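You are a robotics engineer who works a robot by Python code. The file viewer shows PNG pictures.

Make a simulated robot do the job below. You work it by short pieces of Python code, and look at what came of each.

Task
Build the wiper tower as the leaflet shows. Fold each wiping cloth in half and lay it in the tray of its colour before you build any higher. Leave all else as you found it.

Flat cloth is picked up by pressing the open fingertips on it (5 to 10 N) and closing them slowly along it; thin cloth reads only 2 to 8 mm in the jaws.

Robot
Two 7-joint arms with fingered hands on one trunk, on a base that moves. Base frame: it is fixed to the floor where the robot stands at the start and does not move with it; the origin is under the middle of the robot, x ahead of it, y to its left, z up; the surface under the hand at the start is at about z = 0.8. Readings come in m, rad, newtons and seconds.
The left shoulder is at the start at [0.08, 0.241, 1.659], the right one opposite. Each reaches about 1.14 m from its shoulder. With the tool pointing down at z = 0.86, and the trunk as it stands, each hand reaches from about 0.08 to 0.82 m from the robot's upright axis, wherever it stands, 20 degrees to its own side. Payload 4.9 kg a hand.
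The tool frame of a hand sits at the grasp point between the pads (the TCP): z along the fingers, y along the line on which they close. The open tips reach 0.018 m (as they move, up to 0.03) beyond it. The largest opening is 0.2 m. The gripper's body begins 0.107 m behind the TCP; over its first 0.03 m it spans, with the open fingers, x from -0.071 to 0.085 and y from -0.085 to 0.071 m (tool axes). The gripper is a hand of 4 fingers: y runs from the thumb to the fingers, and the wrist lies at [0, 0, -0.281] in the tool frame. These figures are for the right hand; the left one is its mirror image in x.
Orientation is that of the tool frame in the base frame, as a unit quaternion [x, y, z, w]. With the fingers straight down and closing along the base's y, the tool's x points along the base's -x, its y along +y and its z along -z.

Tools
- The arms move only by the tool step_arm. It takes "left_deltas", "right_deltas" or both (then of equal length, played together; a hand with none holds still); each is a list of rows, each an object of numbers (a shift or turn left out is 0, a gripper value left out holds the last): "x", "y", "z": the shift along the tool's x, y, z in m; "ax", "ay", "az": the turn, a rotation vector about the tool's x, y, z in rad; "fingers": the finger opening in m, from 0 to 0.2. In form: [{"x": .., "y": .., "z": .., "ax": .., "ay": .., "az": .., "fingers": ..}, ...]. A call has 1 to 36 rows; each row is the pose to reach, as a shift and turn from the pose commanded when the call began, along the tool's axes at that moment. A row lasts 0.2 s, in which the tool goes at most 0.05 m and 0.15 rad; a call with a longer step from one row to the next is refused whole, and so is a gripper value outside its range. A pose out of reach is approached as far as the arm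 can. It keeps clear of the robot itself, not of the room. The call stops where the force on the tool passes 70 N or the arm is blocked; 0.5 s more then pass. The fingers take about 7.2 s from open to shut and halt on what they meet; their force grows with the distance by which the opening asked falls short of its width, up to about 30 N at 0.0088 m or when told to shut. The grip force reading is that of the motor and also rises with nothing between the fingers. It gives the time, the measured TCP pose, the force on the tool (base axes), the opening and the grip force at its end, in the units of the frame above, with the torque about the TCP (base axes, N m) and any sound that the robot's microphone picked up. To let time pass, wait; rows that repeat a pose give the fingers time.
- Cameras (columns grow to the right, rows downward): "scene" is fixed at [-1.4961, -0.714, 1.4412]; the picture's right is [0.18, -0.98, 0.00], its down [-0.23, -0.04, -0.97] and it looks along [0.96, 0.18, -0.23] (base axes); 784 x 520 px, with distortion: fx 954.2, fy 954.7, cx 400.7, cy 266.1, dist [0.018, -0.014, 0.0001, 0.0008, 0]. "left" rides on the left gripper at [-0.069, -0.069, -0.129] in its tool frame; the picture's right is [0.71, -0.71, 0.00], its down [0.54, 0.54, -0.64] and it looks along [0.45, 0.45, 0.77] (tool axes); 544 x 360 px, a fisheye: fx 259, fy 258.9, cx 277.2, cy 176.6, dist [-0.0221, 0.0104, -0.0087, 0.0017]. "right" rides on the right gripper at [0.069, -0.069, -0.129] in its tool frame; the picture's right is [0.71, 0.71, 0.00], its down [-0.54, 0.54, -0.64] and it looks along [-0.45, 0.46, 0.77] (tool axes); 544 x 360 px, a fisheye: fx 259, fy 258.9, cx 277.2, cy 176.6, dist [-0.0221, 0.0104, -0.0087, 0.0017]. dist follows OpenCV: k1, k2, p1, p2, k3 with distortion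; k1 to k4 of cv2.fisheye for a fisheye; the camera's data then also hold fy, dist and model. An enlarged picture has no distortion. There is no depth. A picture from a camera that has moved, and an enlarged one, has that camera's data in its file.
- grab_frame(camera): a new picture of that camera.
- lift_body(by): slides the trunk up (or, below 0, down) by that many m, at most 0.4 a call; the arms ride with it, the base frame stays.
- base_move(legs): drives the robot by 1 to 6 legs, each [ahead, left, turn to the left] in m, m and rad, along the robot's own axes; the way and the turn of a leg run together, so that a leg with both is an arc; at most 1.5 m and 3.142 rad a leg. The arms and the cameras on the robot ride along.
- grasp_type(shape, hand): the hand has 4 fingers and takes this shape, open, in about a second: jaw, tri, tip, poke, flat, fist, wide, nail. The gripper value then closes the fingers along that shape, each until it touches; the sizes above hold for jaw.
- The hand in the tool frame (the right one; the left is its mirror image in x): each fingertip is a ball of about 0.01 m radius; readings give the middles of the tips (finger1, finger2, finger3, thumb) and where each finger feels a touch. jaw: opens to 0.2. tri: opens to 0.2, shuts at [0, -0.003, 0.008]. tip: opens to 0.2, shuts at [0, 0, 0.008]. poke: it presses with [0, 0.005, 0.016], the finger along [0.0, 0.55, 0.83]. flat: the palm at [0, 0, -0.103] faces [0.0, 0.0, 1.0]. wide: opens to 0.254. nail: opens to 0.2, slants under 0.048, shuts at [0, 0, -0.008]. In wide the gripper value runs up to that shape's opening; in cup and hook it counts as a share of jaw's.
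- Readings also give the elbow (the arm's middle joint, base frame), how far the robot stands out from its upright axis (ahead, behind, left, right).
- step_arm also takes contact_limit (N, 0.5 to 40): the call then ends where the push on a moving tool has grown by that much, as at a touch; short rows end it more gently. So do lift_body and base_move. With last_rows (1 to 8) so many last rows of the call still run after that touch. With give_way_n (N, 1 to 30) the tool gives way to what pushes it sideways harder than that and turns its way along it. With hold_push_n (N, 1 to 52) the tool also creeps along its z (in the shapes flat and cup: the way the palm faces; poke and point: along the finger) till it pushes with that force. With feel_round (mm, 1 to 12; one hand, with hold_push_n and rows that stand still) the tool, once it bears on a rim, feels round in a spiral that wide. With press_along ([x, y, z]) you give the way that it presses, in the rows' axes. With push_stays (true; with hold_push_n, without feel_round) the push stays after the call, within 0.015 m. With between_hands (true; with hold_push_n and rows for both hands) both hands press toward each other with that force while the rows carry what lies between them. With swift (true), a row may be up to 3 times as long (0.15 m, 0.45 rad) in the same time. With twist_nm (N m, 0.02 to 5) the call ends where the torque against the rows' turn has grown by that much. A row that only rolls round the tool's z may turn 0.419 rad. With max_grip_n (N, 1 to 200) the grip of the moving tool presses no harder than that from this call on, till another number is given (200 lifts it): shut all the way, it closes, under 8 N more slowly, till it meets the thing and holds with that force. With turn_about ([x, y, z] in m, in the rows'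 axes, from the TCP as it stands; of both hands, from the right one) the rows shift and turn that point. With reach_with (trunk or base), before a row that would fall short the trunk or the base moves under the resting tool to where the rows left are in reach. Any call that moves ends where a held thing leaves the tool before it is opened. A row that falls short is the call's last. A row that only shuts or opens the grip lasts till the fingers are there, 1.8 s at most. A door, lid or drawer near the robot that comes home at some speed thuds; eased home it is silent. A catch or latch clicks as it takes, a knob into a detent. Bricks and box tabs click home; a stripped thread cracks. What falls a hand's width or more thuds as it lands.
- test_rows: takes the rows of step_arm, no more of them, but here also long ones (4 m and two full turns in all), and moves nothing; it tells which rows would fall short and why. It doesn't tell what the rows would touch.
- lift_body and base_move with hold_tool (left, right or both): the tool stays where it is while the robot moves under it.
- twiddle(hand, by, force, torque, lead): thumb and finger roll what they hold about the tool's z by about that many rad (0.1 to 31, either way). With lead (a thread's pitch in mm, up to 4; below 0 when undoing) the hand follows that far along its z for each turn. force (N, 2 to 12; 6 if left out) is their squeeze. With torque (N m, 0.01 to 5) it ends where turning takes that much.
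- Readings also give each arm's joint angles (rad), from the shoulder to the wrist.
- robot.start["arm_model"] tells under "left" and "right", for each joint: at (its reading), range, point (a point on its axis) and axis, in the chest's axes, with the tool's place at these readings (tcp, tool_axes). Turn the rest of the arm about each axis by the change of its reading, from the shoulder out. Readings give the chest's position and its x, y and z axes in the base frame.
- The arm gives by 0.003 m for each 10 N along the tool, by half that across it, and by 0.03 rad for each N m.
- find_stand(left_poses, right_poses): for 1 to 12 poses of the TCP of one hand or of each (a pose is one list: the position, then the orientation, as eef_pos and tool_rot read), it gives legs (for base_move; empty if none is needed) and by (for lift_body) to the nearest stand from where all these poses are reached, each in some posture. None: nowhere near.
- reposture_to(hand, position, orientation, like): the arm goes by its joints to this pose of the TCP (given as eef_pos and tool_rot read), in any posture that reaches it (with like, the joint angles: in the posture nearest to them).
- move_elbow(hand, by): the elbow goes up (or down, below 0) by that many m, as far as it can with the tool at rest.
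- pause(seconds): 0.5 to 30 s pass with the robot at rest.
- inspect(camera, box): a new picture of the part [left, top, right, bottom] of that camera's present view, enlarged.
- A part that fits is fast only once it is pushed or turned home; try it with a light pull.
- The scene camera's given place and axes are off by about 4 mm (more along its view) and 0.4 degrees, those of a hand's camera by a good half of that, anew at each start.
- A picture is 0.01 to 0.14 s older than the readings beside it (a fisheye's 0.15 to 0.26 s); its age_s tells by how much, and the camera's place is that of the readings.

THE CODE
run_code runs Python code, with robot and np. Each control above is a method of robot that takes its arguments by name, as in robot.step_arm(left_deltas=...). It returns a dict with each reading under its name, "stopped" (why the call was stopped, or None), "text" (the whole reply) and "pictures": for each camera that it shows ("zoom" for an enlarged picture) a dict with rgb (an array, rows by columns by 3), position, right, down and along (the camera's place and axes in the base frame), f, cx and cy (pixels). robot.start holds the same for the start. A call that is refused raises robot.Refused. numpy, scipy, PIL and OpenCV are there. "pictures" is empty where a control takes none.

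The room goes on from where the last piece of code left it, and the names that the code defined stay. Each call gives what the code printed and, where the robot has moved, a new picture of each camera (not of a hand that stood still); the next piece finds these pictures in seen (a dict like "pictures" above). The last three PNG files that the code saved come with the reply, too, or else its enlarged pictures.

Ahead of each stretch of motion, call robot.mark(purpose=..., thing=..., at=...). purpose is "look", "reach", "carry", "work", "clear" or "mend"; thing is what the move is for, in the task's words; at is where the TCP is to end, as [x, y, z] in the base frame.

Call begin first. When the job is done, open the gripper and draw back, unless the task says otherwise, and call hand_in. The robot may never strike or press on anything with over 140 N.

Request:
begin()

```text
The code runs in /workdir/runs/start0.
clock: 0.0
left_eef_pos: [0.5831, 0.0722, 1.0765]
left_tool_rot: [0.0, 1.0, 0.001, -0.001]
left_wrist_force: [0.0, 0.0, 0.0]
left_torque: [0.0, 0.0, 0.0]
left_finger_gap: 0.1999
left_grasp_force: 0.0
left_shape: jaw
left_fingertips: [[-0.11, -0.0005, 0.0085], [-0.0002, 0.1102, 0.009], [0.1094, 0.0, 0.0076], [0.0004, -0.1098, 0.0078]]
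left_joint angles: [-1.36, 0.756, 1.597, 1.782, -0.763, -1.705, 1.196]
left_elbow: [0.185, -0.05, 1.333]
right_eef_pos: [0.488, -0.4705, 1.048]
right_tool_rot: [0.0, 1.0, 0.0, 0.0]
right_wrist_force: [0.0, 0.0, 0.0]
right_torque: [0.0, 0.0, 0.0]
right_finger_gap: 0.1999
right_grasp_force: 0.0
right_shape: jaw
right_fingertips: [[0.1088, 0.0002, 0.0079], [0.0, 0.1087, 0.0079], [-0.1098, -0.0001, 0.008], [-0.0001, -0.1105, 0.0089]]
right_joint angles: [1.719, 0.745, -1.799, 1.902, 0.723, -1.663, -1.33]
right_elbow: [0.076, -0.54, 1.323]
trunk travel left (down, up): [-0.676, 0.164]
robot x, y, heading: [0.0001, -0.0006, -0.001]
stands out: [0.7, 0.3, 0.34, 0.63]
chest position: [0.0047, -0.0043, 1.6584]
chest axes: [[1.0, 0.0, -0.0029], [0.0, 1.0, 0.0026], [0.0029, -0.0026, 1.0]]
at 0 s; pictures: scene, right, left
```

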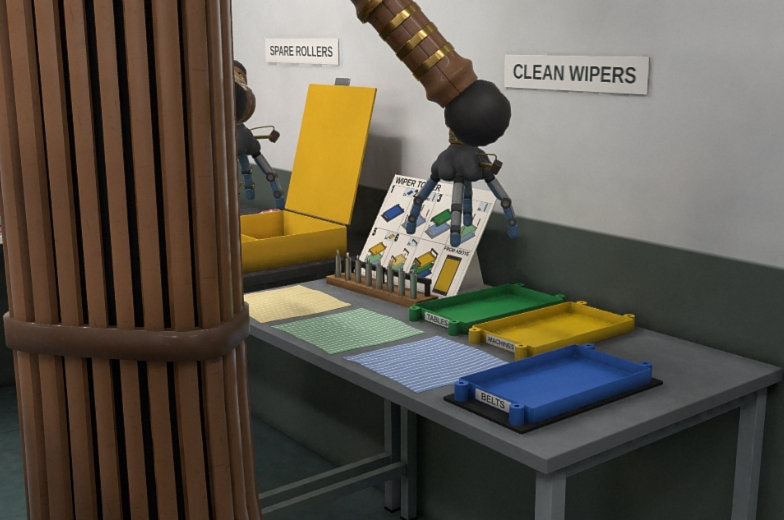

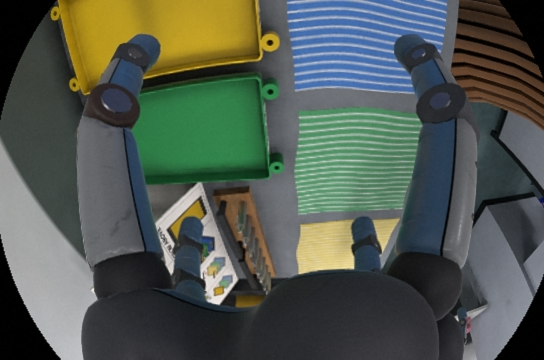

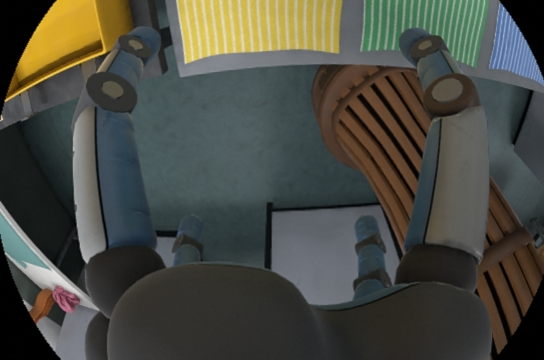

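```python
import numpy as np
from PIL import Image
print(robot.start.keys())
for k,v in robot.start['pictures'].items():
    print(k,{a:(b if a!='rgb' else b.shape) for a,b in v.items()})
r=robot.inspect(camera='scene',box=[360,165,510,305])
print(r['text'])
z=r['pictures']['zoom']
print({a:(b if a!='rgb' else b.shape) for a,b in z.items()})
Image.fromarray(z['rgb']).save('a.png')
r=robot.inspect(camera='scene',box=[315,235,455,325])
Image.fromarray(r['pictures']['zoom']['rgb']).save('b.png')
r=robot.inspect(camera='scene',box=[400,270,680,450])
Image.fromarray(r['pictures']['zoom']['rgb']).save('c.png')
print(robot.start['arm_model'])
```

```text
dict_keys(['stopped', 'text', 'clock', 'left_eef_pos', 'left_tool_rot', 'left_wrist_force', 'left_torque', 'left_finger_gap', 'left_grasp_force', 'left_shape', 'left_fingertips', 'left_joint angles', 'left_elbow', 'right_eef_pos', 'right_tool_rot', 'right_wrist_force', 'right_torque', 'right_finger_gap', 'right_grasp_force', 'right_shape', 'right_fingertips', 'right_joint angles', 'right_elbow', 'trunk travel left (down, up)', 'robot x, y, heading', 'stands out', 'chest position', 'chest axes', 'pictures', 'arm_model'])
scene {'position': array([-1.4961, -0.714 ,  1.4412]), 'right': array([ 0.1812, -0.9834,  0.    ]), 'down': array([-0.2252, -0.0415, -0.9734]), 'along': array([ 0.9573,  0.1764, -0.229 ]), 'f': 954.2, 'cx': 400.7, 'cy': 266.1, 'fy': 954.7, 'dist': array([ 0.018 , -0.014 ,  0.0001,  0.0008,  0.    ]), 'model': 'radial', 'age_s': 0.035, 'rgb': (520, 784, 3)}
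right {'position': array([ 0.4198, -0.5406,  1.1774]), 'right': array([-7.070e-01,  7.072e-01,  1.000e-04]), 'down': array([0.5416, 0.5414, 0.6429]), 'along': array([ 0.4547,  0.4547, -0.7659]), 'f': 259.0, 'cx': 277.2, 'cy': 176.6, 'fy': 258.9, 'dist': array([-0.0221,  0.0104, -0.0087,  0.0017]), 'model': 'fisheye', 'age_s': 0.216, 'rgb': (360, 544, 3)}
left {'position': array([0.6526, 0.0022, 1.2045]), 'right': array([-7.076e-01, -7.066e-01, -2.000e-04]), 'down': array([-0.5411,  0.5417,  0.6432]), 'along': array([-0.4544,  0.4552, -0.7656]), 'f': 259.0, 'cx': 277.2, 'cy': 176.6, 'fy': 258.9, 'dist': array([-0.0221,  0.0104, -0.0087,  0.0017]), 'model': 'fisheye', 'age_s': 0.193, 'rgb': (360, 544, 3)}
3.72 times; it has an f, cx and cy of its own
{'position': array([-1.4961, -0.714 ,  1.4412]), 'right': array([ 0.1812, -0.9834,  0.    ]), 'down': array([-0.2252, -0.0415, -0.9734]), 'along': array([ 0.9573,  0.1764, -0.229 ]), 'f': 3549.6, 'cx': 264.4, 'cy': 375.8, 'age_s': 0.035, 'rgb': (521, 784, 3)}
{'left': {'at': [-1.35909, 0.75625, 1.59628, 1.78198, -0.76253, -1.70536, 1.19503], 'range': [[-1.8675, 1.8675], [-1.15192, 2.16421], [-2.56563, 2.56563], [0.03491, 2.56563], [-2.86234, 2.86234], [-2.00713, 2.00713], [-3.00197, 3.00197]], 'point': [[0.075, 0.2455, 0.11], [0.0753, 0.2453, -0.0003], [0.0949, 0.155, -0.0976], [0.181, -0.0461, -0.3252], [0.3171, -0.0233, -0.3366], [0.5756, 0.0789, -0.2982], [0.576, 0.0786, -0.3682]], 'axis': [[-0.0029, 0.0026, 1.0], [-0.9777, -0.2102, -0.0022], [-0.1463, 0.6727, 0.7253], [0.1758, -0.7038, 0.6883], [-0.9212, -0.3641, -0.137], [0.3668, -0.9303, 0.0057], [-0.0047, 0.0043, 1.0]], 'slides': [False, False, False, False, False, False, False], 'tcp': [0.577, 0.0777, -0.5789], 'tool_axes': [[-1.0, 0.0002, -0.0047], [0.0002, 1.0, -0.0043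], [0.0047, -0.0043, -1.0]]}, 'right': {'at': [1.71932, 0.74456, -1.79996, 1.90311, 0.72239, -1.66365, -1.32942], 'range': [[-1.8675, 1.8675], [-1.15192, 2.16421], [-2.56563, 2.56563], [0.03491, 2.56563], [-2.86234, 2.86234], [-2.00713, 2.00713], [-3.00197, 3.00197]], 'point': [[0.075, -0.2363, 0.1113], [0.0753, -0.2366, 0.001], [0.0621, -0.3268, -0.0975], [0.0723, -0.5363, -0.3335], [0.2094, -0.5308, -0.3515], [0.4807, -0.4638, -0.3244], [0.481, -0.4641, -0.3944]], 'axis': [[0.0029, -0.0026, -1.0], [-0.989, 0.1479, -0.0032], [-0.0982, -0.6721, -0.7339], [0.1168, -0.7402, 0.6622], [0.9663, 0.2388, 0.0965], [0.2394, -0.9709, 0.0055], [0.0049, -0.0044, -1.0]], 'slides': [False, False, False, False, False, False, False], 'tcp': [0.482, -0.465, -0.6051], 'tool_axes': [[-1.0, -0.0003, -0.0049], [-0.0003, 1.0, -0.0044], [0.0049, -0.0044, -1.0]]}}
at 0 s; pictures: a.png, b.png, c.png
```

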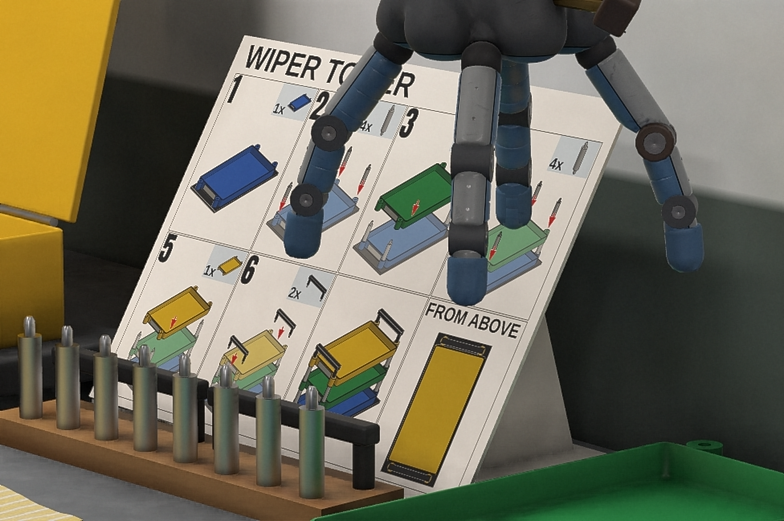

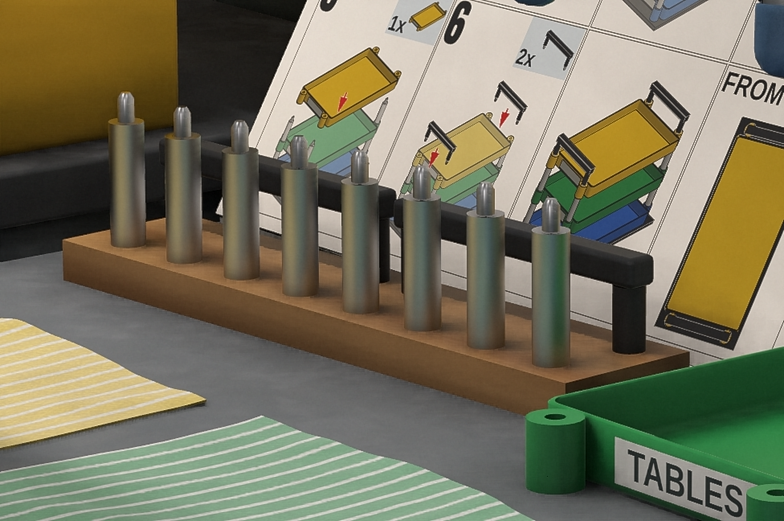

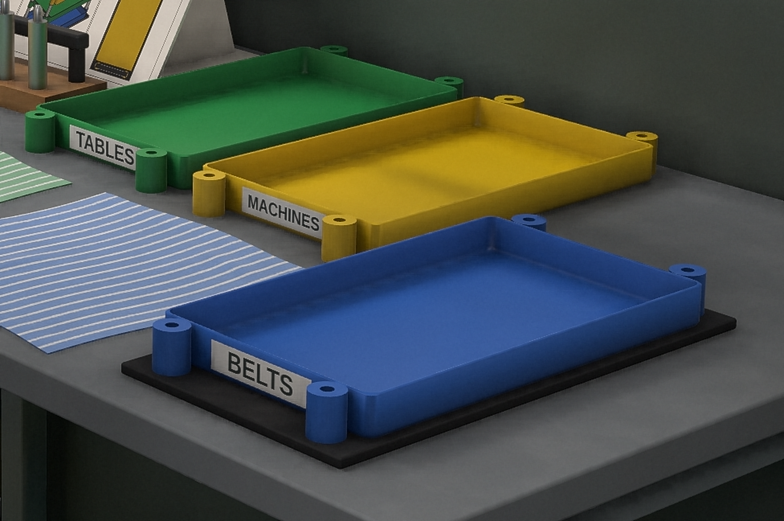

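```python
def zoom(cam,box,name=None):
    r=robot.inspect(camera=cam,box=[int(b) for b in box])
    z=r['pictures']['zoom']
    if name: Image.fromarray(z['rgb']).save(name)
    return z
z1=zoom('scene',[372,172,452,240],'a.png')
z2=zoom('scene',[420,180,500,250],'b.png')
z3=zoom('scene',[360,228,470,300],'c.png')
```

```text
at 0 s; pictures: a.png, b.png, c.png
```

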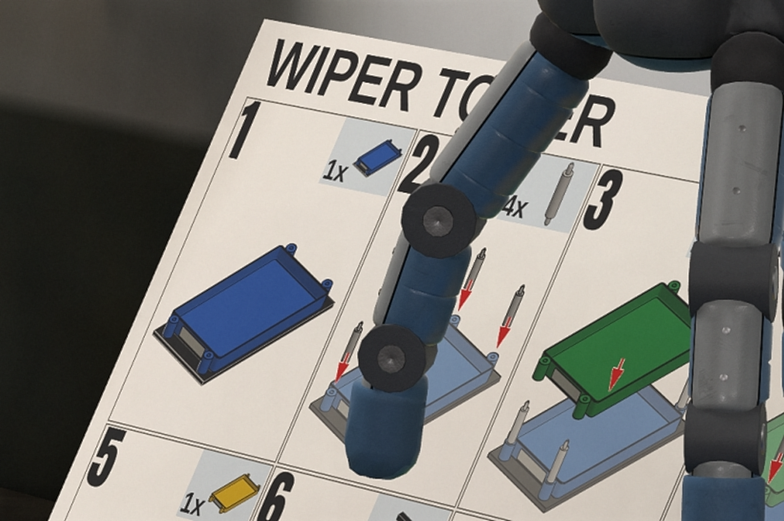

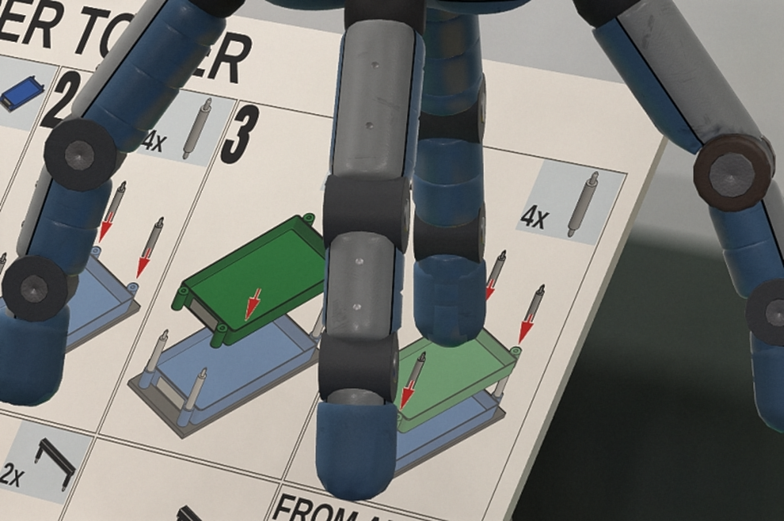

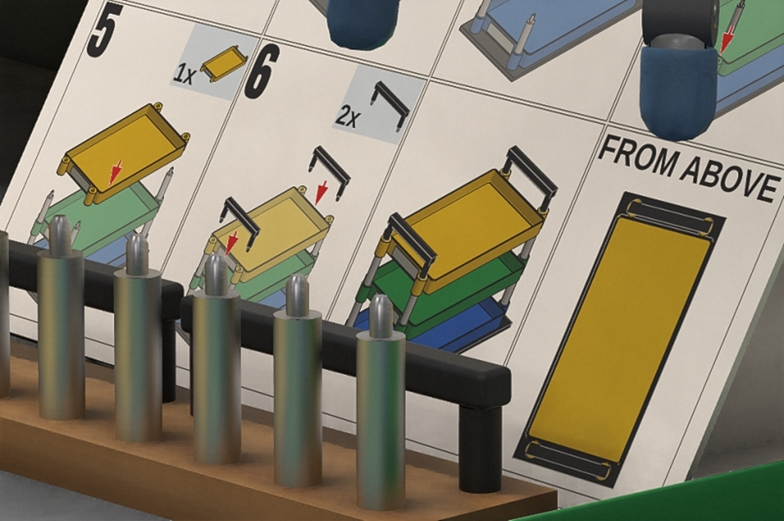

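```python
import cv2
from scipy.spatial.transform import Rotation as Rot
np.set_printoptions(precision=4,suppress=True,linewidth=160)
def ray(p,u,v):
    f=p['f']; fy=p.get('fy',f)
    K=np.array([[f,0,p['cx']],[0,fy,p['cy']],[0,0,1.]])
    m=p.get('model')
    pt=np.array([[[u,v]]],float)
    if m=='fisheye':
        x=(u-p['cx'])/f; y=(v-p['cy'])/fy; rd=np.hypot(x,y); th=rd; k=p['dist']
        for i in range(20):
            th=rd/(1+k[0]*th**2+k[1]*th**4+k[2]*th**6+k[3]*th**8)
        s=np.sin(th)/max(rd,1e-9); c=np.array([x*s,y*s,np.cos(th)])
    elif m=='radial':
        x,y=cv2.undistortPoints(pt,K,np.array(p['dist'],float))[0,0]; c=np.array([x,y,1])
    else:
        c=np.array([(u-p['cx'])/f,(v-p['cy'])/fy,1])
    d=c[0]*np.array(p['right'])+c[1]*np.array(p['down'])+c[2]*np.array(p['along'])
    return np.array(p['position'],float),d/np.linalg.norm(d)
def onz(p,u,v,z):
    o,d=ray(p,u,v); return o+d*(z-o[2])/d[2]
def proj(p,X):
    X=np.array(X,float)-p['position']
    c=np.array([X@p['right'],X@p['down'],X@p['along']])
    f=p['f']; fy=p.get('fy',f); m=p.get('model')
    if m=='fisheye':
        r=np.hypot(c[0],c[1]); th=np.arctan2(r,c[2]); k=p['dist']
        rd=th*(1+k[0]*th**2+k[1]*th**4+k[2]*th**6+k[3]*th**8)
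        x,y=c[0]/r*rd,c[1]/r*rd
    else:
        x,y=c[0]/c[2],c[1]/c[2]
        if m=='radial':
            k=p['dist']; r2=x*x+y*y; s=1+k[0]*r2+k[1]*r2**2+k[4]*r2**3
            x,y=x*s+2*k[2]*x*y+k[3]*(r2+2*x*x), y*s+k[2]*(r2+2*y*y)+2*k[3]*x*y
    return np.array([f*x+p['cx'],fy*y+p['cy']])
def tri(*obs):
    A=np.zeros((3,3));b=np.zeros(3);rs=[]
    for p,u,v in obs:
        o,d=ray(p,u,v); M=np.eye(3)-np.outer(d,d); A+=M;b+=M@o; rs.append((o,M))
    X=np.linalg.solve(A,b)
    return X,[float(np.linalg.norm(M@(X-o))) for o,M in rs]
S0=robot.start['pictures']
zr1=zoom('right',[190,0,330,110],'a.png')
zr2=zoom('right',[190,70,330,200],'b.png')
zr3=zoom('right',[150,170,310,310],'c.png')
for z in (zr1,zr2,zr3): print({a:(b if a!='rgb' else b.shape) for a,b in z.items()})
```

```text
{'position': array([ 0.4198, -0.5406,  1.1774]), 'right': array([-0.707 ,  0.7072,  0.0001]), 'down': array([0.5416, 0.5414, 0.6429]), 'along': array([ 0.4547,  0.4547, -0.7659]), 'f': 801.0, 'cx': 343.0, 'cy': 725.2, 'age_s': 0.216, 'rgb': (544, 544, 3)}
{'position': array([ 0.4198, -0.5406,  1.1774]), 'right': array([-0.707 ,  0.7072,  0.0001]), 'down': array([0.5416, 0.5414, 0.6429]), 'along': array([ 0.4547,  0.4547, -0.7659]), 'f': 913.7, 'cx': 342.3, 'cy': 438.1, 'age_s': 0.216, 'rgb': (544, 544, 3)}
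{'position': array([ 0.4198, -0.5406,  1.1774]), 'right': array([-0.707 ,  0.7072,  0.0001]), 'down': array([0.5416, 0.5414, 0.6429]), 'along': array([ 0.4547,  0.4547, -0.7659]), 'f': 730.7, 'cx': 440.9, 'cy': 50.7, 'age_s': 0.216, 'rgb': (544, 544, 3)}
at 0 s; pictures: a.png, b.png, c.png
```

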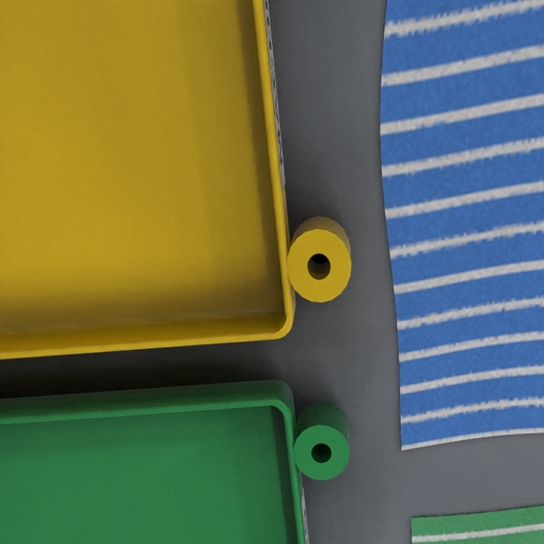

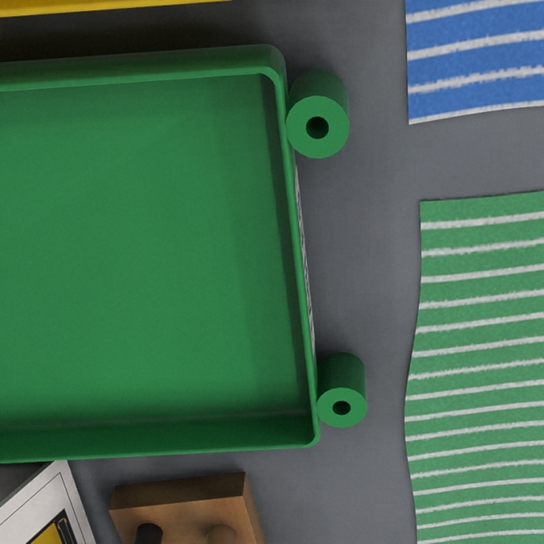

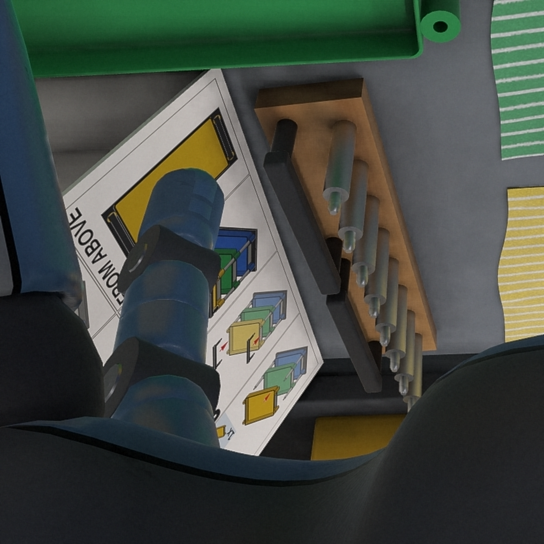

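```python
zs1=zoom('scene',[400,290,535,370],'a.png')
zs2=zoom('scene',[440,350,560,440],'b.png')
zs3=zoom('scene',[545,290,675,400],'c.png')
for z in (zs1,zs2,zs3): print(z['f'],z['cx'],z['cy'],z['rgb'].shape)
```

```text
5544.6 4.2 -110.9 (521, 784, 3)
5527.0 -182.6 -485.4 (521, 784, 3)
4519.8 -597.7 -112.8 (521, 784, 3)
at 0 s; pictures: a.png, b.png, c.png
```

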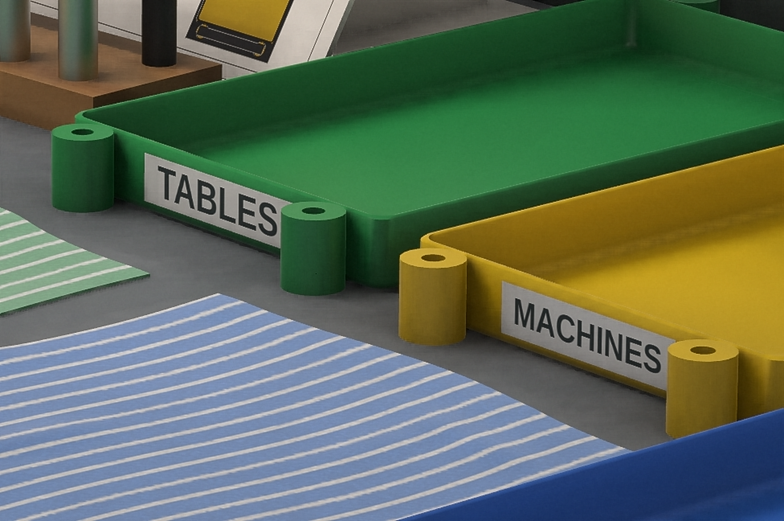

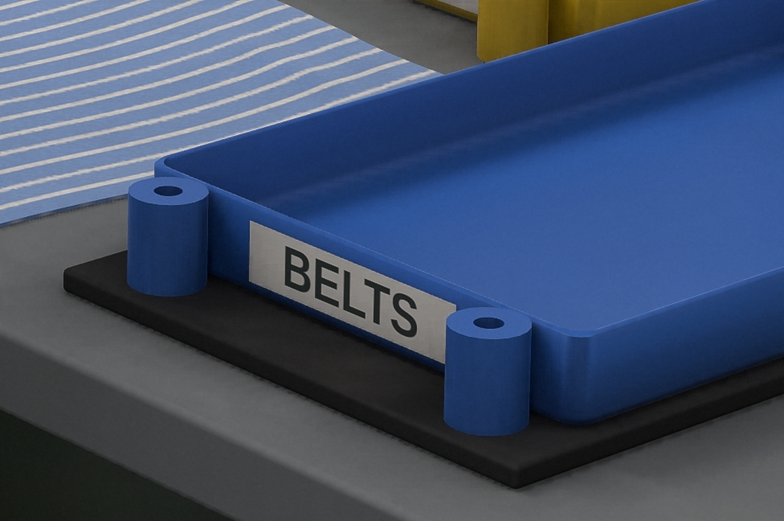

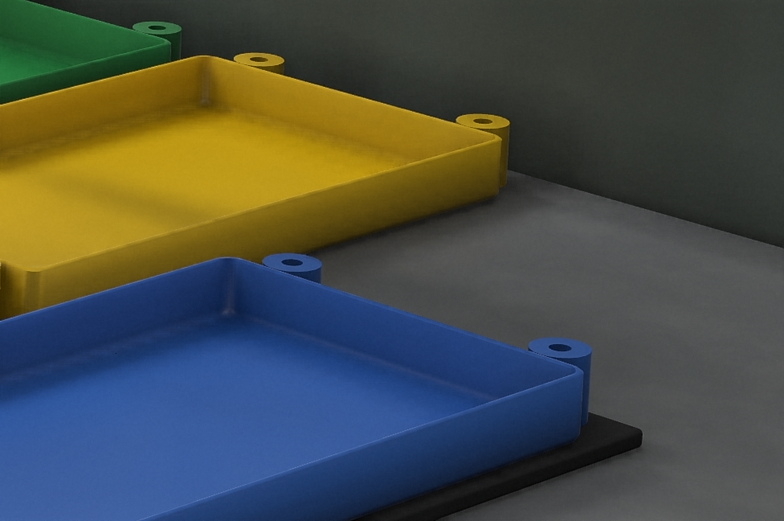

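```python
print('green FL',tri((zs1,83,132),(zr2,341.5,407.5)))
print('green FR',tri((zs1,314,210.5),(zr2,317.5,127.5)))
print('green FR',tri((zs1,314,210.5),(zr1,321.5,453)))
print('yel FL',tri((zs1,433,258),(zr1,319,266)))
print('blue cloth corner',tri((zs1,219,293),(zr1,402,450)))
print('green cloth corner',tri((zs1,150,274),(zr2,420,201)))
zl1=zoom('left',[150,0,400,110],'a.png')
zl2=zoom('left',[330,0,544,130],'b.png')
zs4=zoom('scene',[235,270,520,410],'c.png')
```

```text
green FL (array([ 0.606 , -0.3568,  0.8411]), [0.002077484141100444, 0.002077484141100395])
green FR (array([ 0.5192, -0.4585,  0.8394]), [0.004158810397684823, 0.0041588103976849])
green FR (array([ 0.5192, -0.4585,  0.8394]), [0.004208405822136352, 0.004208405822136569])
yel FL (array([ 0.4696, -0.5086,  0.8377]), [0.004833150680336095, 0.004833150680336031])
blue cloth corner (array([ 0.5002, -0.4254,  0.8107]), [0.003837457040968378, 0.00383745704096835])
green cloth corner (array([ 0.5195, -0.3967,  0.8107]), [0.0030403563370715357, 0.0030403563370713957])
at 0 s; pictures: a.png, b.png, c.png
```

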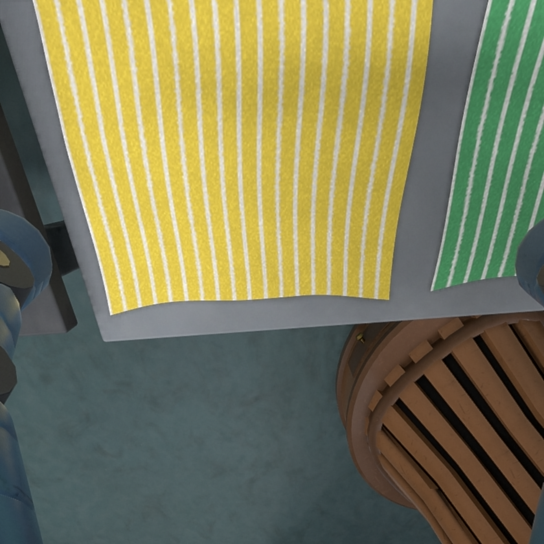

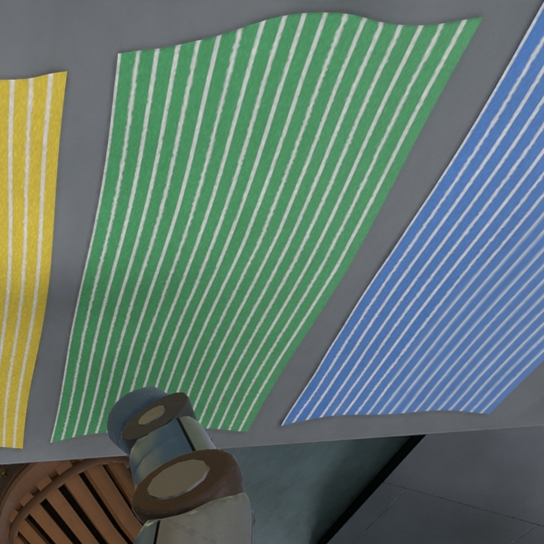

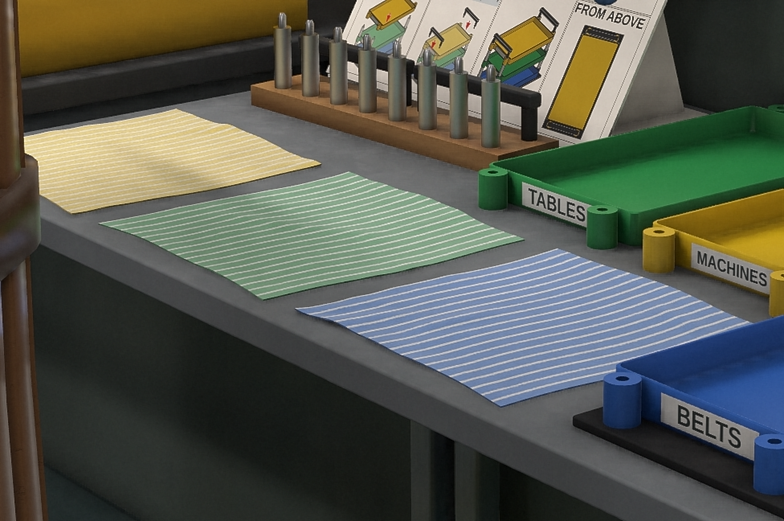

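```python
print('g far-left',tri((zl2,119,53),(zr3,502,158)))
print('y far-right',tri((zl2,68,71),(zr3,508,187)))
print('g far-right',tri((zl2,483,16),(zr2,420,201)))
for n,(p,u,v) in dict(gFL=(zl2,119,53),gFR=(zl2,483,16),gNL=(zl2,51,442),gNR=(zl2,249,432),yFR=(zl2,68,71),yNR=(zl1,389,299),yNL=(zl1,111,314),bNL=(zl2,282,425),bNR=(zl2,491,413),bFL=(zr1,402,450),tabNL=(zl1,104,341),tabE=(zl2,540,424)).items():
    print(n,onz(p,u,v,0.80))
for n,(p,u,v) in dict(gFL=(zs4,351,172),gFR=(zs4,523,239),gNL=(zs4,100,223),gNR=(zs4,262,298),yFR=(zs4,322,164),yFL=(zs4,178,110),yNR=(zs4,75,212),bNL=(zs4,296,308),bNR=(zs4,500,405),bFL=(zs4,557,249)).items():
    print('scene',n,onz(p,u,v,0.80))
zr4=zoom('right',[270,0,470,130],'a.png')
zr5=zoom('right',[20,0,200,130],'b.png')
zr6=zoom('right',[270,90,450,290],'c.png')
```

```text
g far-left (array([ 0.6868, -0.2061,  0.799 ]), [0.0006789887023161146, 0.0006789887023160043])
y far-right (array([ 0.7069, -0.1767,  0.7987]), [0.0005490815145569626, 0.0005490815145569298])
g far-right (array([ 0.5215, -0.3888,  0.8001]), [0.001072207280985676, 0.0010722072809856013])
gFL [ 0.6861 -0.2052  0.8   ]
gFR [ 0.5206 -0.3884  0.8   ]
gNL [ 0.502  -0.0355  0.8   ]
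gNR [ 0.3334 -0.2199  0.8   ]
yFR [ 0.7062 -0.1759  0.8   ]
yNR [ 0.5223 -0.0053  0.8   ]
yNL [0.6886 0.1779 0.8   ]
bNL [ 0.3133 -0.2508  0.8   ]
bNR [ 0.1479 -0.434   0.8   ]
bFL [ 0.5026 -0.4179  0.8   ]
tabNL [0.681  0.2032 0.8   ]
tabE [ 0.0859 -0.4795  0.8   ]
scene gFL [ 0.7232 -0.2092  0.8   ]
scene gFR [ 0.5505 -0.3932  0.8   ]
scene gNL [ 0.5309 -0.0364  0.8   ]
scene gNR [ 0.3634 -0.2202  0.8   ]
scene yFR [ 0.7446 -0.1774  0.8   ]
scene yFL [0.9113 0.0071 0.8   ]
scene yNR [ 0.558  -0.0054  0.8   ]
scene bNL [ 0.345  -0.2515  0.8   ]
scene bNR [ 0.1704 -0.4376  0.8   ]
scene bFL [ 0.5284 -0.4247  0.8   ]
at 0 s; pictures: a.png, b.png, c.png
```

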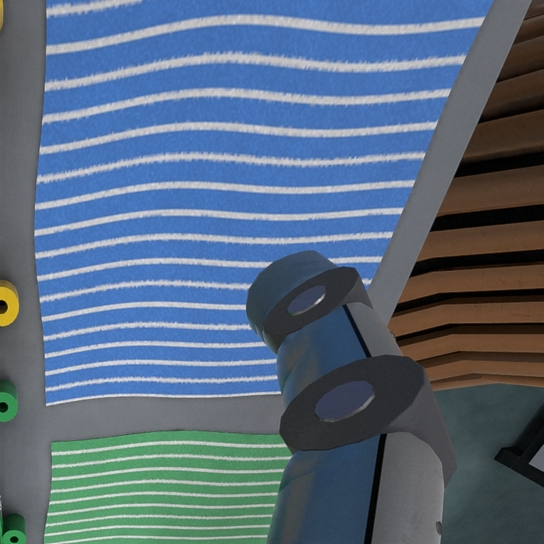

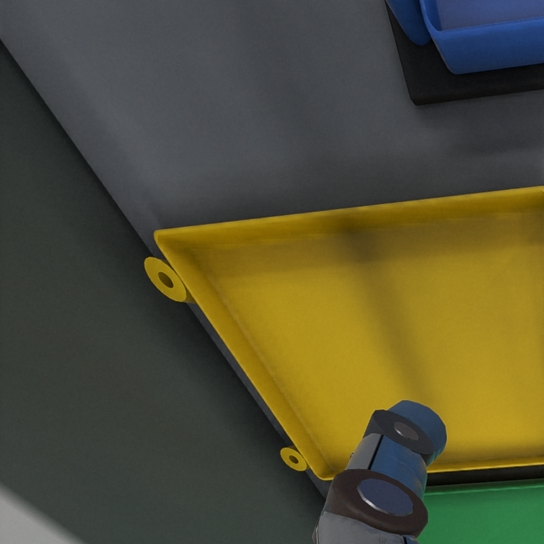

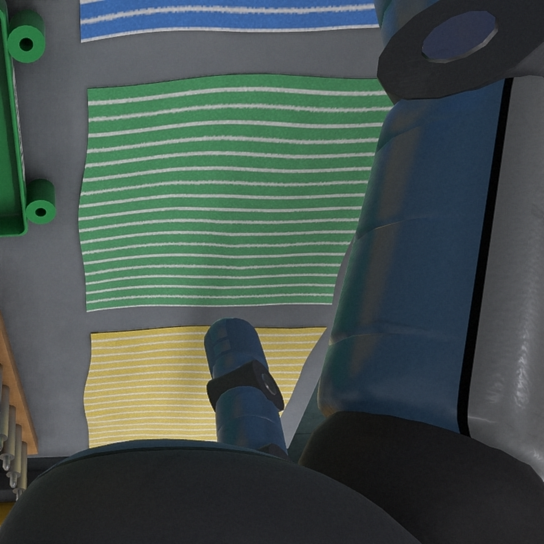

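```python
from scipy.optimize import least_squares
pts=[((zs4,351,172),onz(zl2,119,53,.8)*.5+onz(zr3,502,158,.8)*.5),((zs1,150,274),onz(zr2,420,201,.8)),((zs4,100,223),onz(zl2,51,442,.8)),((zs4,262,298),onz(zl2,249,432,.8)),
((zs4,322,164),onz(zl2,68,71,.8)*.5+onz(zr3,508,187,.8)*.5),((zs4,75,212),onz(zl1,389,299,.8)),((zs4,500,405),onz(zl2,491,413,.8)),((zs1,219,293),onz(zr1,402,450,.8))]
rays=[((zs1,83,132),(zr2,341.5,407.5)),((zs1,314,210.5),(zr2,317.5,127.5)),((zs1,433,258),(zr1,319,266)),((zs3,482,121),(zr5,166,280)),((zs3,259,59),(zr5,293.5,459))]
def corr(p,x):
    q=dict(p); R=Rot.from_rotvec(x[:3]).as_matrix()
    for k in('right','down','along'): q[k]=R@np.array(p[k])
    q['position']=np.array(p['position'])+x[3:6]; return q
def res(x):
    r=[]
    for (p,u,v),X in pts:
        o,d=ray(corr(p,x),u,v); e=(X-o)-d*((X-o)@d); r+=list(e/0.0012)
    for (p,u,v),o2 in rays:
        o,d=ray(corr(p,x),u,v); oo,dd=ray(*o2); n=np.cross(d,dd); r.append((o-oo)@n/np.linalg.norm(n)/0.001)
    r+=list(x[:3]/0.007)+list(x[3:]/0.005)
    return np.array(r)
sol=least_squares(res,np.zeros(6)); XS=sol.x; print(XS,np.abs(sol.fun).max())
def sc(p): return corr(p,XS)
TH=np.arctan2(-0.657,0.754); print(np.degrees(TH))
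A=np.array([np.cos(TH),np.sin(TH),0]); L=np.array([-np.sin(TH),np.cos(TH),0]); Z=np.array([0,0,1.])
def T(X): X=np.array(X); return np.array([X@A,X@L,X[2]])
def B(a,l=None,z=None):
    if l is None: a,l,z=a
    return a*A+l*L+z*Z
for (p,u,v),o2 in rays:
    X,e=tri((sc(p),u,v),o2); print(T(X),e)
for n,(p,u,v) in dict(gFL=(zs4,351,172),gFR=(zs4,523,239),gNL=(zs4,100,223),gNR=(zs4,262,298),yFR=(zs4,322,164),yFL=(zs4,178,110),yNR=(zs4,75,212),bNL=(zs4,296,308),bNR=(zs4,500,405),bFL=(zs4,557,249),matNL=(zs2,66,290),matNR=(zs2,515,489),matFR=(zs3,642,444)).items():
    print('scene',n,T(onz(sc(p),u,v,0.80)))
for n,(u,v) in dict(tabNR=(548,459),tabFR=(783,369)).items(): print(n,T(onz(sc(S0['scene']),u,v,0.8)))
```

```text
[ 0.0007  0.0037  0.0054  0.0052 -0.0007 -0.003 ] 1.487007803905686
-41.067356324592204
[0.6907 0.1421 0.8274] [0.00021536424252305836, 0.0002153642425232522]
[0.6908 0.003  0.8277] [0.00029258951086570233, 0.0002925895108658473]
[ 0.6854 -0.0699  0.8275] [0.00031339245330493554, 0.0003133924533047901]
[ 1.028  -0.2096  0.8285] [0.00020959710104733324, 0.00020959710104748362]
[ 1.0274 -0.0708  0.8288] [0.00031077846878001285, 0.0003107784687796466]
scene gFL [0.6529 0.2953 0.8   ]
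scene gFR [0.6461 0.0486 0.8   ]
scene gNL [0.4    0.3002 0.8   ]
scene gNR [0.3967 0.0566 0.8   ]
scene yFR [0.6479 0.3325 0.8   ]
scene yFL [0.65   0.5754 0.8   ]
scene yNR [0.3997 0.3405 0.8   ]
scene bNL [0.4035 0.0215 0.8   ]
scene bNR [ 0.3964 -0.2287  0.8   ]
scene bFL [0.6503 0.0111 0.8   ]
scene matNL [ 0.4112 -0.2877  0.8   ]
scene matNR [ 0.4112 -0.4844  0.8   ]
scene matFR [ 0.7913 -0.4817  0.8   ]
tabNR [ 0.3767 -0.5767  0.8   ]
tabFR [ 1.0463 -0.5756  0.8   ]
at 0 s; pictures: none, as the robot has not moved
```

```python
zs5=zoom('scene',[325,240,395,305],'a.png')
zs6=zoom('scene',[380,250,445,312],'b.png')
zr7=zoom('right',[205,180,285,280],'c.png')
for n,(p,u,v) in dict(bFL=(zs2,168,191),bFR=(zs2,488.5,323.5),bBL=(zs3,292,262),bBR=(zs3,560,347.5)).items():
    print(n,[T(onz(sc(p),u,v,z)) for z in (0.832,0.834)])
```

```text
bFL [array([ 0.4374, -0.3056,  0.832 ]), array([ 0.4338, -0.3096,  0.834 ])]
bFR [array([ 0.4373, -0.4463,  0.832 ]), array([ 0.4337, -0.4498,  0.834 ])]
bBL [array([ 0.7844, -0.3035,  0.832 ]), array([ 0.7796, -0.3075,  0.834 ])]
bBR [array([ 0.7844, -0.4444,  0.832 ]), array([ 0.7797, -0.4479,  0.834 ])]
at 0 s; pictures: a.png, b.png, c.png
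```

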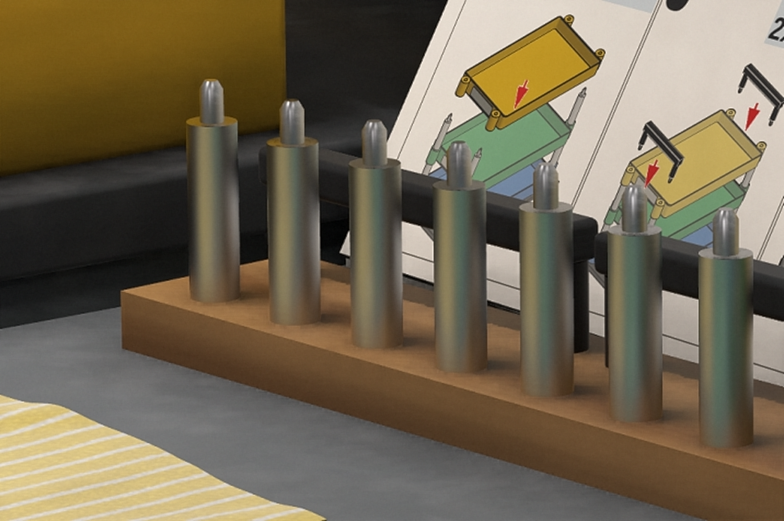

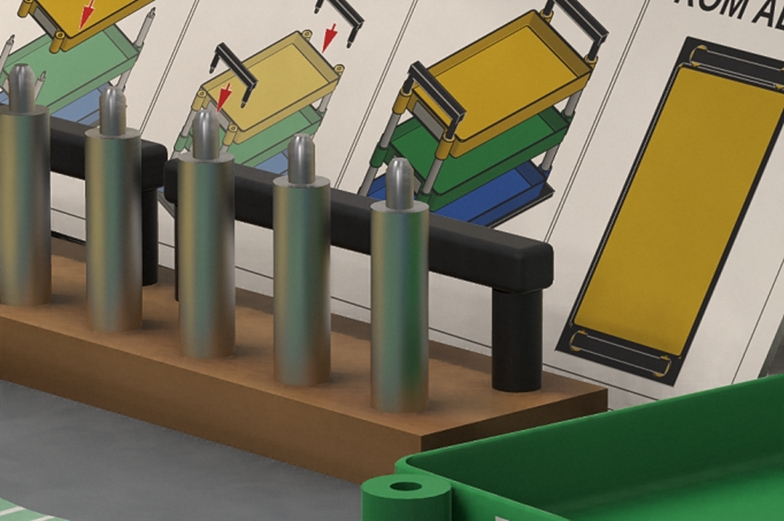

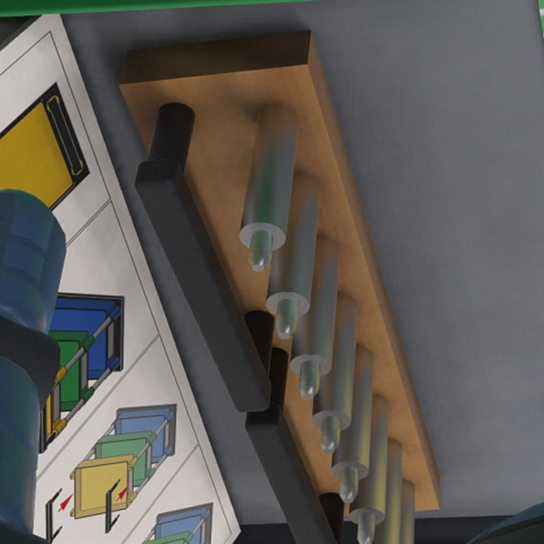

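```python
def tt(*o):
    X,e=tri(*o); return T(X),np.round(e[0],4)
print('post1 shoulder',tt((sc(zs6),400,206),(zr7,262,235)))
print('post1 tip',tt((sc(zs6),399,159),(zr7,258,267)))
print('post2 shoulder',tt((sc(zs6),301.5,180),(zr7,288,303)))
print('post3 shoulder',tt((sc(zs6),206,156),(zr7,311,364)))
print('post4 shoulder',tt((sc(zs6),113,132),(zr7,332,420)))
print('post5 shoulder',tt((sc(zs6),22,110),(zr7,351,472)))
print('rack NR top',tt((sc(zs6),421,435),(zr7,307,64)))
print('rack FR top',tt((sc(zs6),607,390),(zr7,120,85)))
print('rack NL top',tt((sc(zs5),122,291),(zr7,416,510)))
print('handle corner',tt((sc(zs6),552,246),(zr7,135,183)))
print('handle corner',tt((sc(zs6),528,252),(zr7,172,178)))
for (u,v) in [(212,121),(293,142),(375,163),(460,185),(546,207),(635,230),(726,253)]:
    print(T(onz(sc(zs5),u,v,0.883)))
print('post1 base',T(onz(sc(zs6),400,405,0.82)),'handle leg',T(onz(sc(zs6),516.5,385,0.82)),T(onz(sc(zs5),568,346,0.82)))
print('post dia',57/zs6['f']*np.dot(B(0.74,0.23,.88)-zs6['position'],zs6['along']),'pin dia',27/zs6['f']*np.dot(B(0.74,0.23,.88)-zs6['position'],zs6['along']))
print('socket dia',64/zr1['f']*np.dot(B(0.6854,-0.07,.828)-zr1['position'],zr1['along']),'hole',23/zr1['f']*np.dot(B(0.6854,-0.07,.828)-zr1['position'],zr1['along']))
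for n,(p,u,v) in dict(gNL=(zr2,319,443),gNR=(zr2,281,66),yNL=(zr1,293,339),yBR=(zr5,156,233)).items(): print(n,T(onz(p,u,v,0.828)))
```

```text
post1 shoulder (array([0.7642, 0.2355, 0.8775]), np.float64(0.0007))
post1 tip (array([0.7642, 0.2361, 0.8914]), np.float64(0.0007))
post2 shoulder (array([0.7608, 0.277 , 0.8777]), np.float64(0.001))
post3 shoulder (array([0.7576, 0.3189, 0.8774]), np.float64(0.001))
post4 shoulder (array([0.7544, 0.3608, 0.8773]), np.float64(0.001))
post5 shoulder (array([0.7515, 0.4036, 0.877 ]), np.float64(0.0005))
rack NR top (array([0.7488, 0.207 , 0.8178]), np.float64(0.0004))
rack FR top (array([0.8238, 0.2131, 0.8174]), np.float64(0.0))
rack NL top (array([0.737 , 0.5753, 0.8084]), np.float64(0.0032))
handle corner (array([0.8114, 0.223 , 0.8607]), np.float64(0.0008))
handle corner (array([0.7968, 0.2177, 0.8627]), np.float64(0.0002))
[0.728  0.5095 0.883 ]
[0.7311 0.4677 0.883 ]
[0.7344 0.4266 0.883 ]
[0.7375 0.3848 0.883 ]
[0.7408 0.3439 0.883 ]
[0.7439 0.3022 0.883 ]
[0.7474 0.2613 0.883 ]
post1 base [0.7597 0.2307 0.82  ] handle leg [0.8004 0.2267 0.82  ] [0.7881 0.3957 0.82  ]
post dia 0.0164278903267408 pin dia 0.007781632260035117
socket dia 0.02459756471245268 hole 0.008839749818537681
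gNL [0.7036 0.1633 0.828 ]
gNR [ 0.7021 -0.021   0.828 ]
yNL [ 0.6979 -0.0445  0.828 ]
yBR [ 1.0099 -0.233   0.828 ]
at 0 s; pictures: none, as the robot has not moved
```

```python
def line_az(p,u,v):
    o,d=ray(p,u,v); return T(o)[[0,2]],T(d)[[0,2]]
def inter(l1,l2):
    M=np.array([l1[1],-l2[1]]).T; t=np.linalg.solve(M,l2[0]-l1[0]); return l1[0]+t[0]*l1[1]
img=S0['scene']['rgb'].astype(float).mean(2)
for u in (560,700,770):
    col=img[190:310,u]; v=190+np.argmin(np.diff(col))+.5; print(u,v,inter(line_az(sc(S0['scene']),u,v),line_az(zr5,40,514)))
zL=zoom('scene',[360,165,510,305])
print('leaflet bottom right',tt((sc(zL),466,497),(zr3,218,69)))
print('leaflet bottom left',tt((sc(zs5),340,255),(zr3,323,363)))
o,d=ray(sc(zL),625,92); o=T(o); d=T(d)
for l in (0.2,0.22,0.24): print('top right',o+d*(l-o[1])/d[1])
o,d=ray(sc(zL),245,35); o=T(o); d=T(d)
for l in (0.55,0.58,0.6): print('top left',o+d*(l-o[1])/d[1])
Image.fromarray(S0['left']['rgb']).resize((1088,720),Image.LANCZOS).save('a.png')
zoom('scene',[420,60,540,260],'b.png')
zoom('scene',[200,380,620,520],'c.png')
```

```text
560 299.5 [2.8082 0.1683]
700 252.5 [1.0508 0.9983]
770 265.5 [1.0425 1.0022]
leaflet bottom right (array([0.8403, 0.1725, 0.8183]), np.float64(0.0022))
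leaflet bottom left (array([0.8462, 0.604 , 0.8007]), np.float64(0.0009))
top right [1.0062 0.2    1.067 ]
top right [1.0255 0.22   1.0626]
top right [1.0449 0.24   1.0583]
top left [0.9532 0.55   1.0721]
top left [0.9765 0.58   1.0668]
top left [0.9921 0.6    1.0633]
at 0 s; pictures: a.png, b.png, c.png
```

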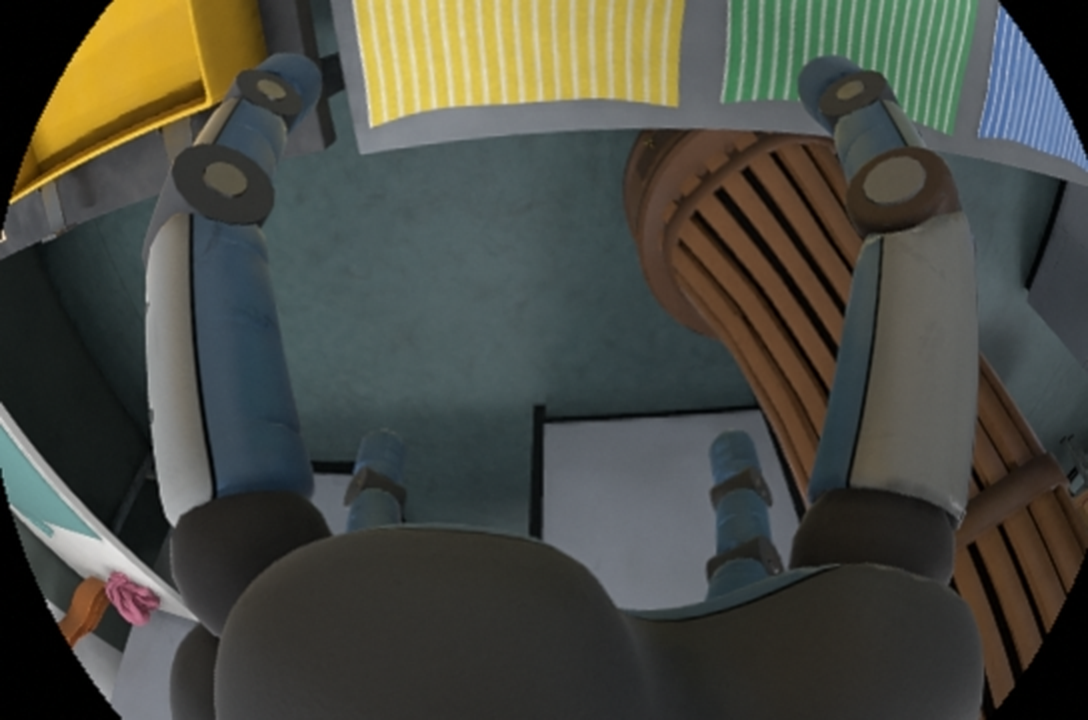

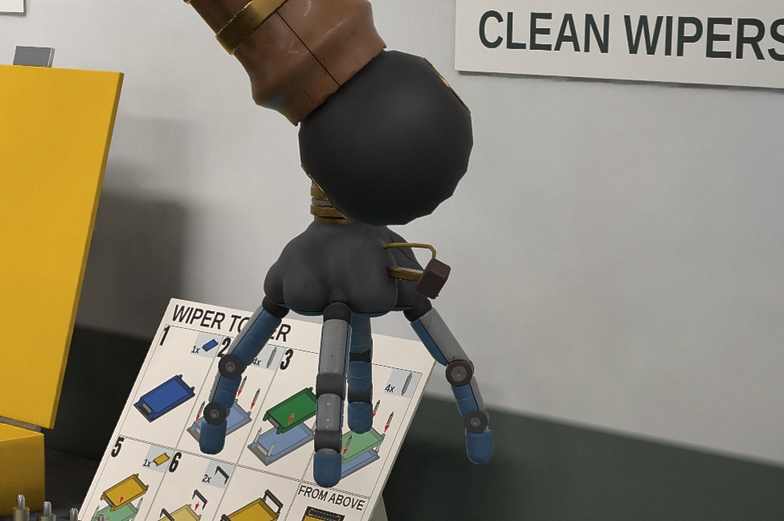

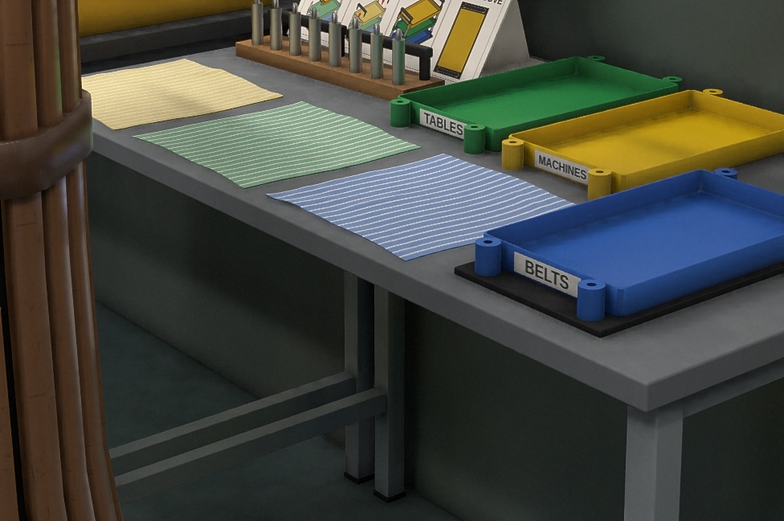

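```python
from scipy.spatial.transform import Slerp
ST=dict(robot.start)
def upd(r):
    for k,v in r.items():
        if k not in('pictures',): ST[k]=v
    return r
def Rd(phi,tilt=None):
    p=np.radians(phi); y=np.cos(p)*A+np.sin(p)*L; z=-Z; R=np.array([np.cross(y,z),y,z]).T
    if tilt is not None: R=Rot.from_rotvec(B(*np.radians(tilt))).as_matrix()@R
    return R
def pose(h): return np.array(ST[h+'_eef_pos'],float),Rot.from_quat(ST[h+'_tool_rot']).as_matrix()
def yaw(R): y=T(R[:,1]); return np.degrees(np.arctan2(y[1],y[0]))
def row(P0,R0,P,R,f=None):
    d=R0.T@(P-P0); w=Rot.from_matrix(R0.T@R).as_rotvec()
    r=dict(x=float(d[0]),y=float(d[1]),z=float(d[2]),ax=float(w[0]),ay=float(w[1]),az=float(w[2]))
    if f is not None: r['fingers']=float(f)
    return r
def basepose():
    x,y,h=ST['robot x, y, heading']; t=T([x,y,0]); return t[0],t[1],np.degrees(h-TH)
def emul(stand,dz,P,R):
    # pose seen from 'stand' mapped to the present stand
    a0,l0,h0=basepose(); a,l,h=stand
    Q=Rot.from_euler('z',h0-h,degrees=True).as_matrix()
    return B(a0,l0,0)+Q@(P-B(a,l,0))-dz*Z,Q@R
def test(h,stand,dz,poses):
    P0,R0=pose(h); rows=[row(P0,R0,*emul(stand,dz,B(*p),R)) for p,R in poses]
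    r=robot.test_rows(**{h+'_deltas':rows}); return r
stand=(0.06,-0.1,-40)
r=test('right',stand,-0.08,[((0.42,-0.108,0.9),Rd(90)),((0.42,-0.108,0.815),Rd(90)),((0.42,-0.108,0.98),Rd(90)),((0.5,-0.45,0.98),Rd(90)),((0.5,-0.45,0.83),Rd(90)),((0.5,-0.45,1.12),Rd(90))]); print(r['text'])
r=test('left',stand,-0.08,[((0.63,-0.108,0.9),Rd(90)),((0.63,-0.108,0.815),Rd(90)),((0.63,-0.108,0.98),Rd(90)),((0.71,-0.45,0.98),Rd(90)),((0.71,-0.45,0.83),Rd(90)),((0.71,-0.45,1.12),Rd(90))]); print(r['text'])
r=test('left',stand,-0.08,[((0.74,0.53,0.95),Rd(135)),((0.74,0.53,0.865),Rd(135)),((0.6,0.0,1.0),Rd(135)),((0.78,-0.447,0.88),Rd(135)),((0.436,-0.447,0.88),Rd(135)),((0.436,-0.307,0.88),Rd(135)),((0.436,-0.307,1.05),Rd(135))]); print(r['text'])
print(r.keys())
```

```text
right hand would fall short: row 1, 2, 3, 4, 5, 6 (row 1: the arm would meet the other arm; short by 0.337 m and 0.314 rad; the last pose is in reach with the trunk moved by -0.15 m; with reach_with the robot looks for a place from which the rows are in reach)
right fingertips at the last pose, as now bent (base frame): [[0.477, -0.055, 1.193], [0.491, 0.098, 1.193], [0.644, 0.085, 1.193], [0.631, -0.07, 1.193]]
every row is in reach
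left fingertips at the last pose, as now bent (base frame): [[0.806, 0.22, 1.193], [0.651, 0.234, 1.192], [0.637, 0.079, 1.193], [0.792, 0.065, 1.193]]
every row is in reach
left fingertips at the last pose, as now bent (base frame): [[0.43, 0.193, 1.122], [0.31, 0.093, 1.122], [0.41, -0.026, 1.123], [0.53, 0.073, 1.123]]
dict_keys(['stopped', 'text', 'every row is in reach', 'left fingertips at the last pose, as now bent (base frame)', 'pictures'])
at 0 s; pictures: scene
```

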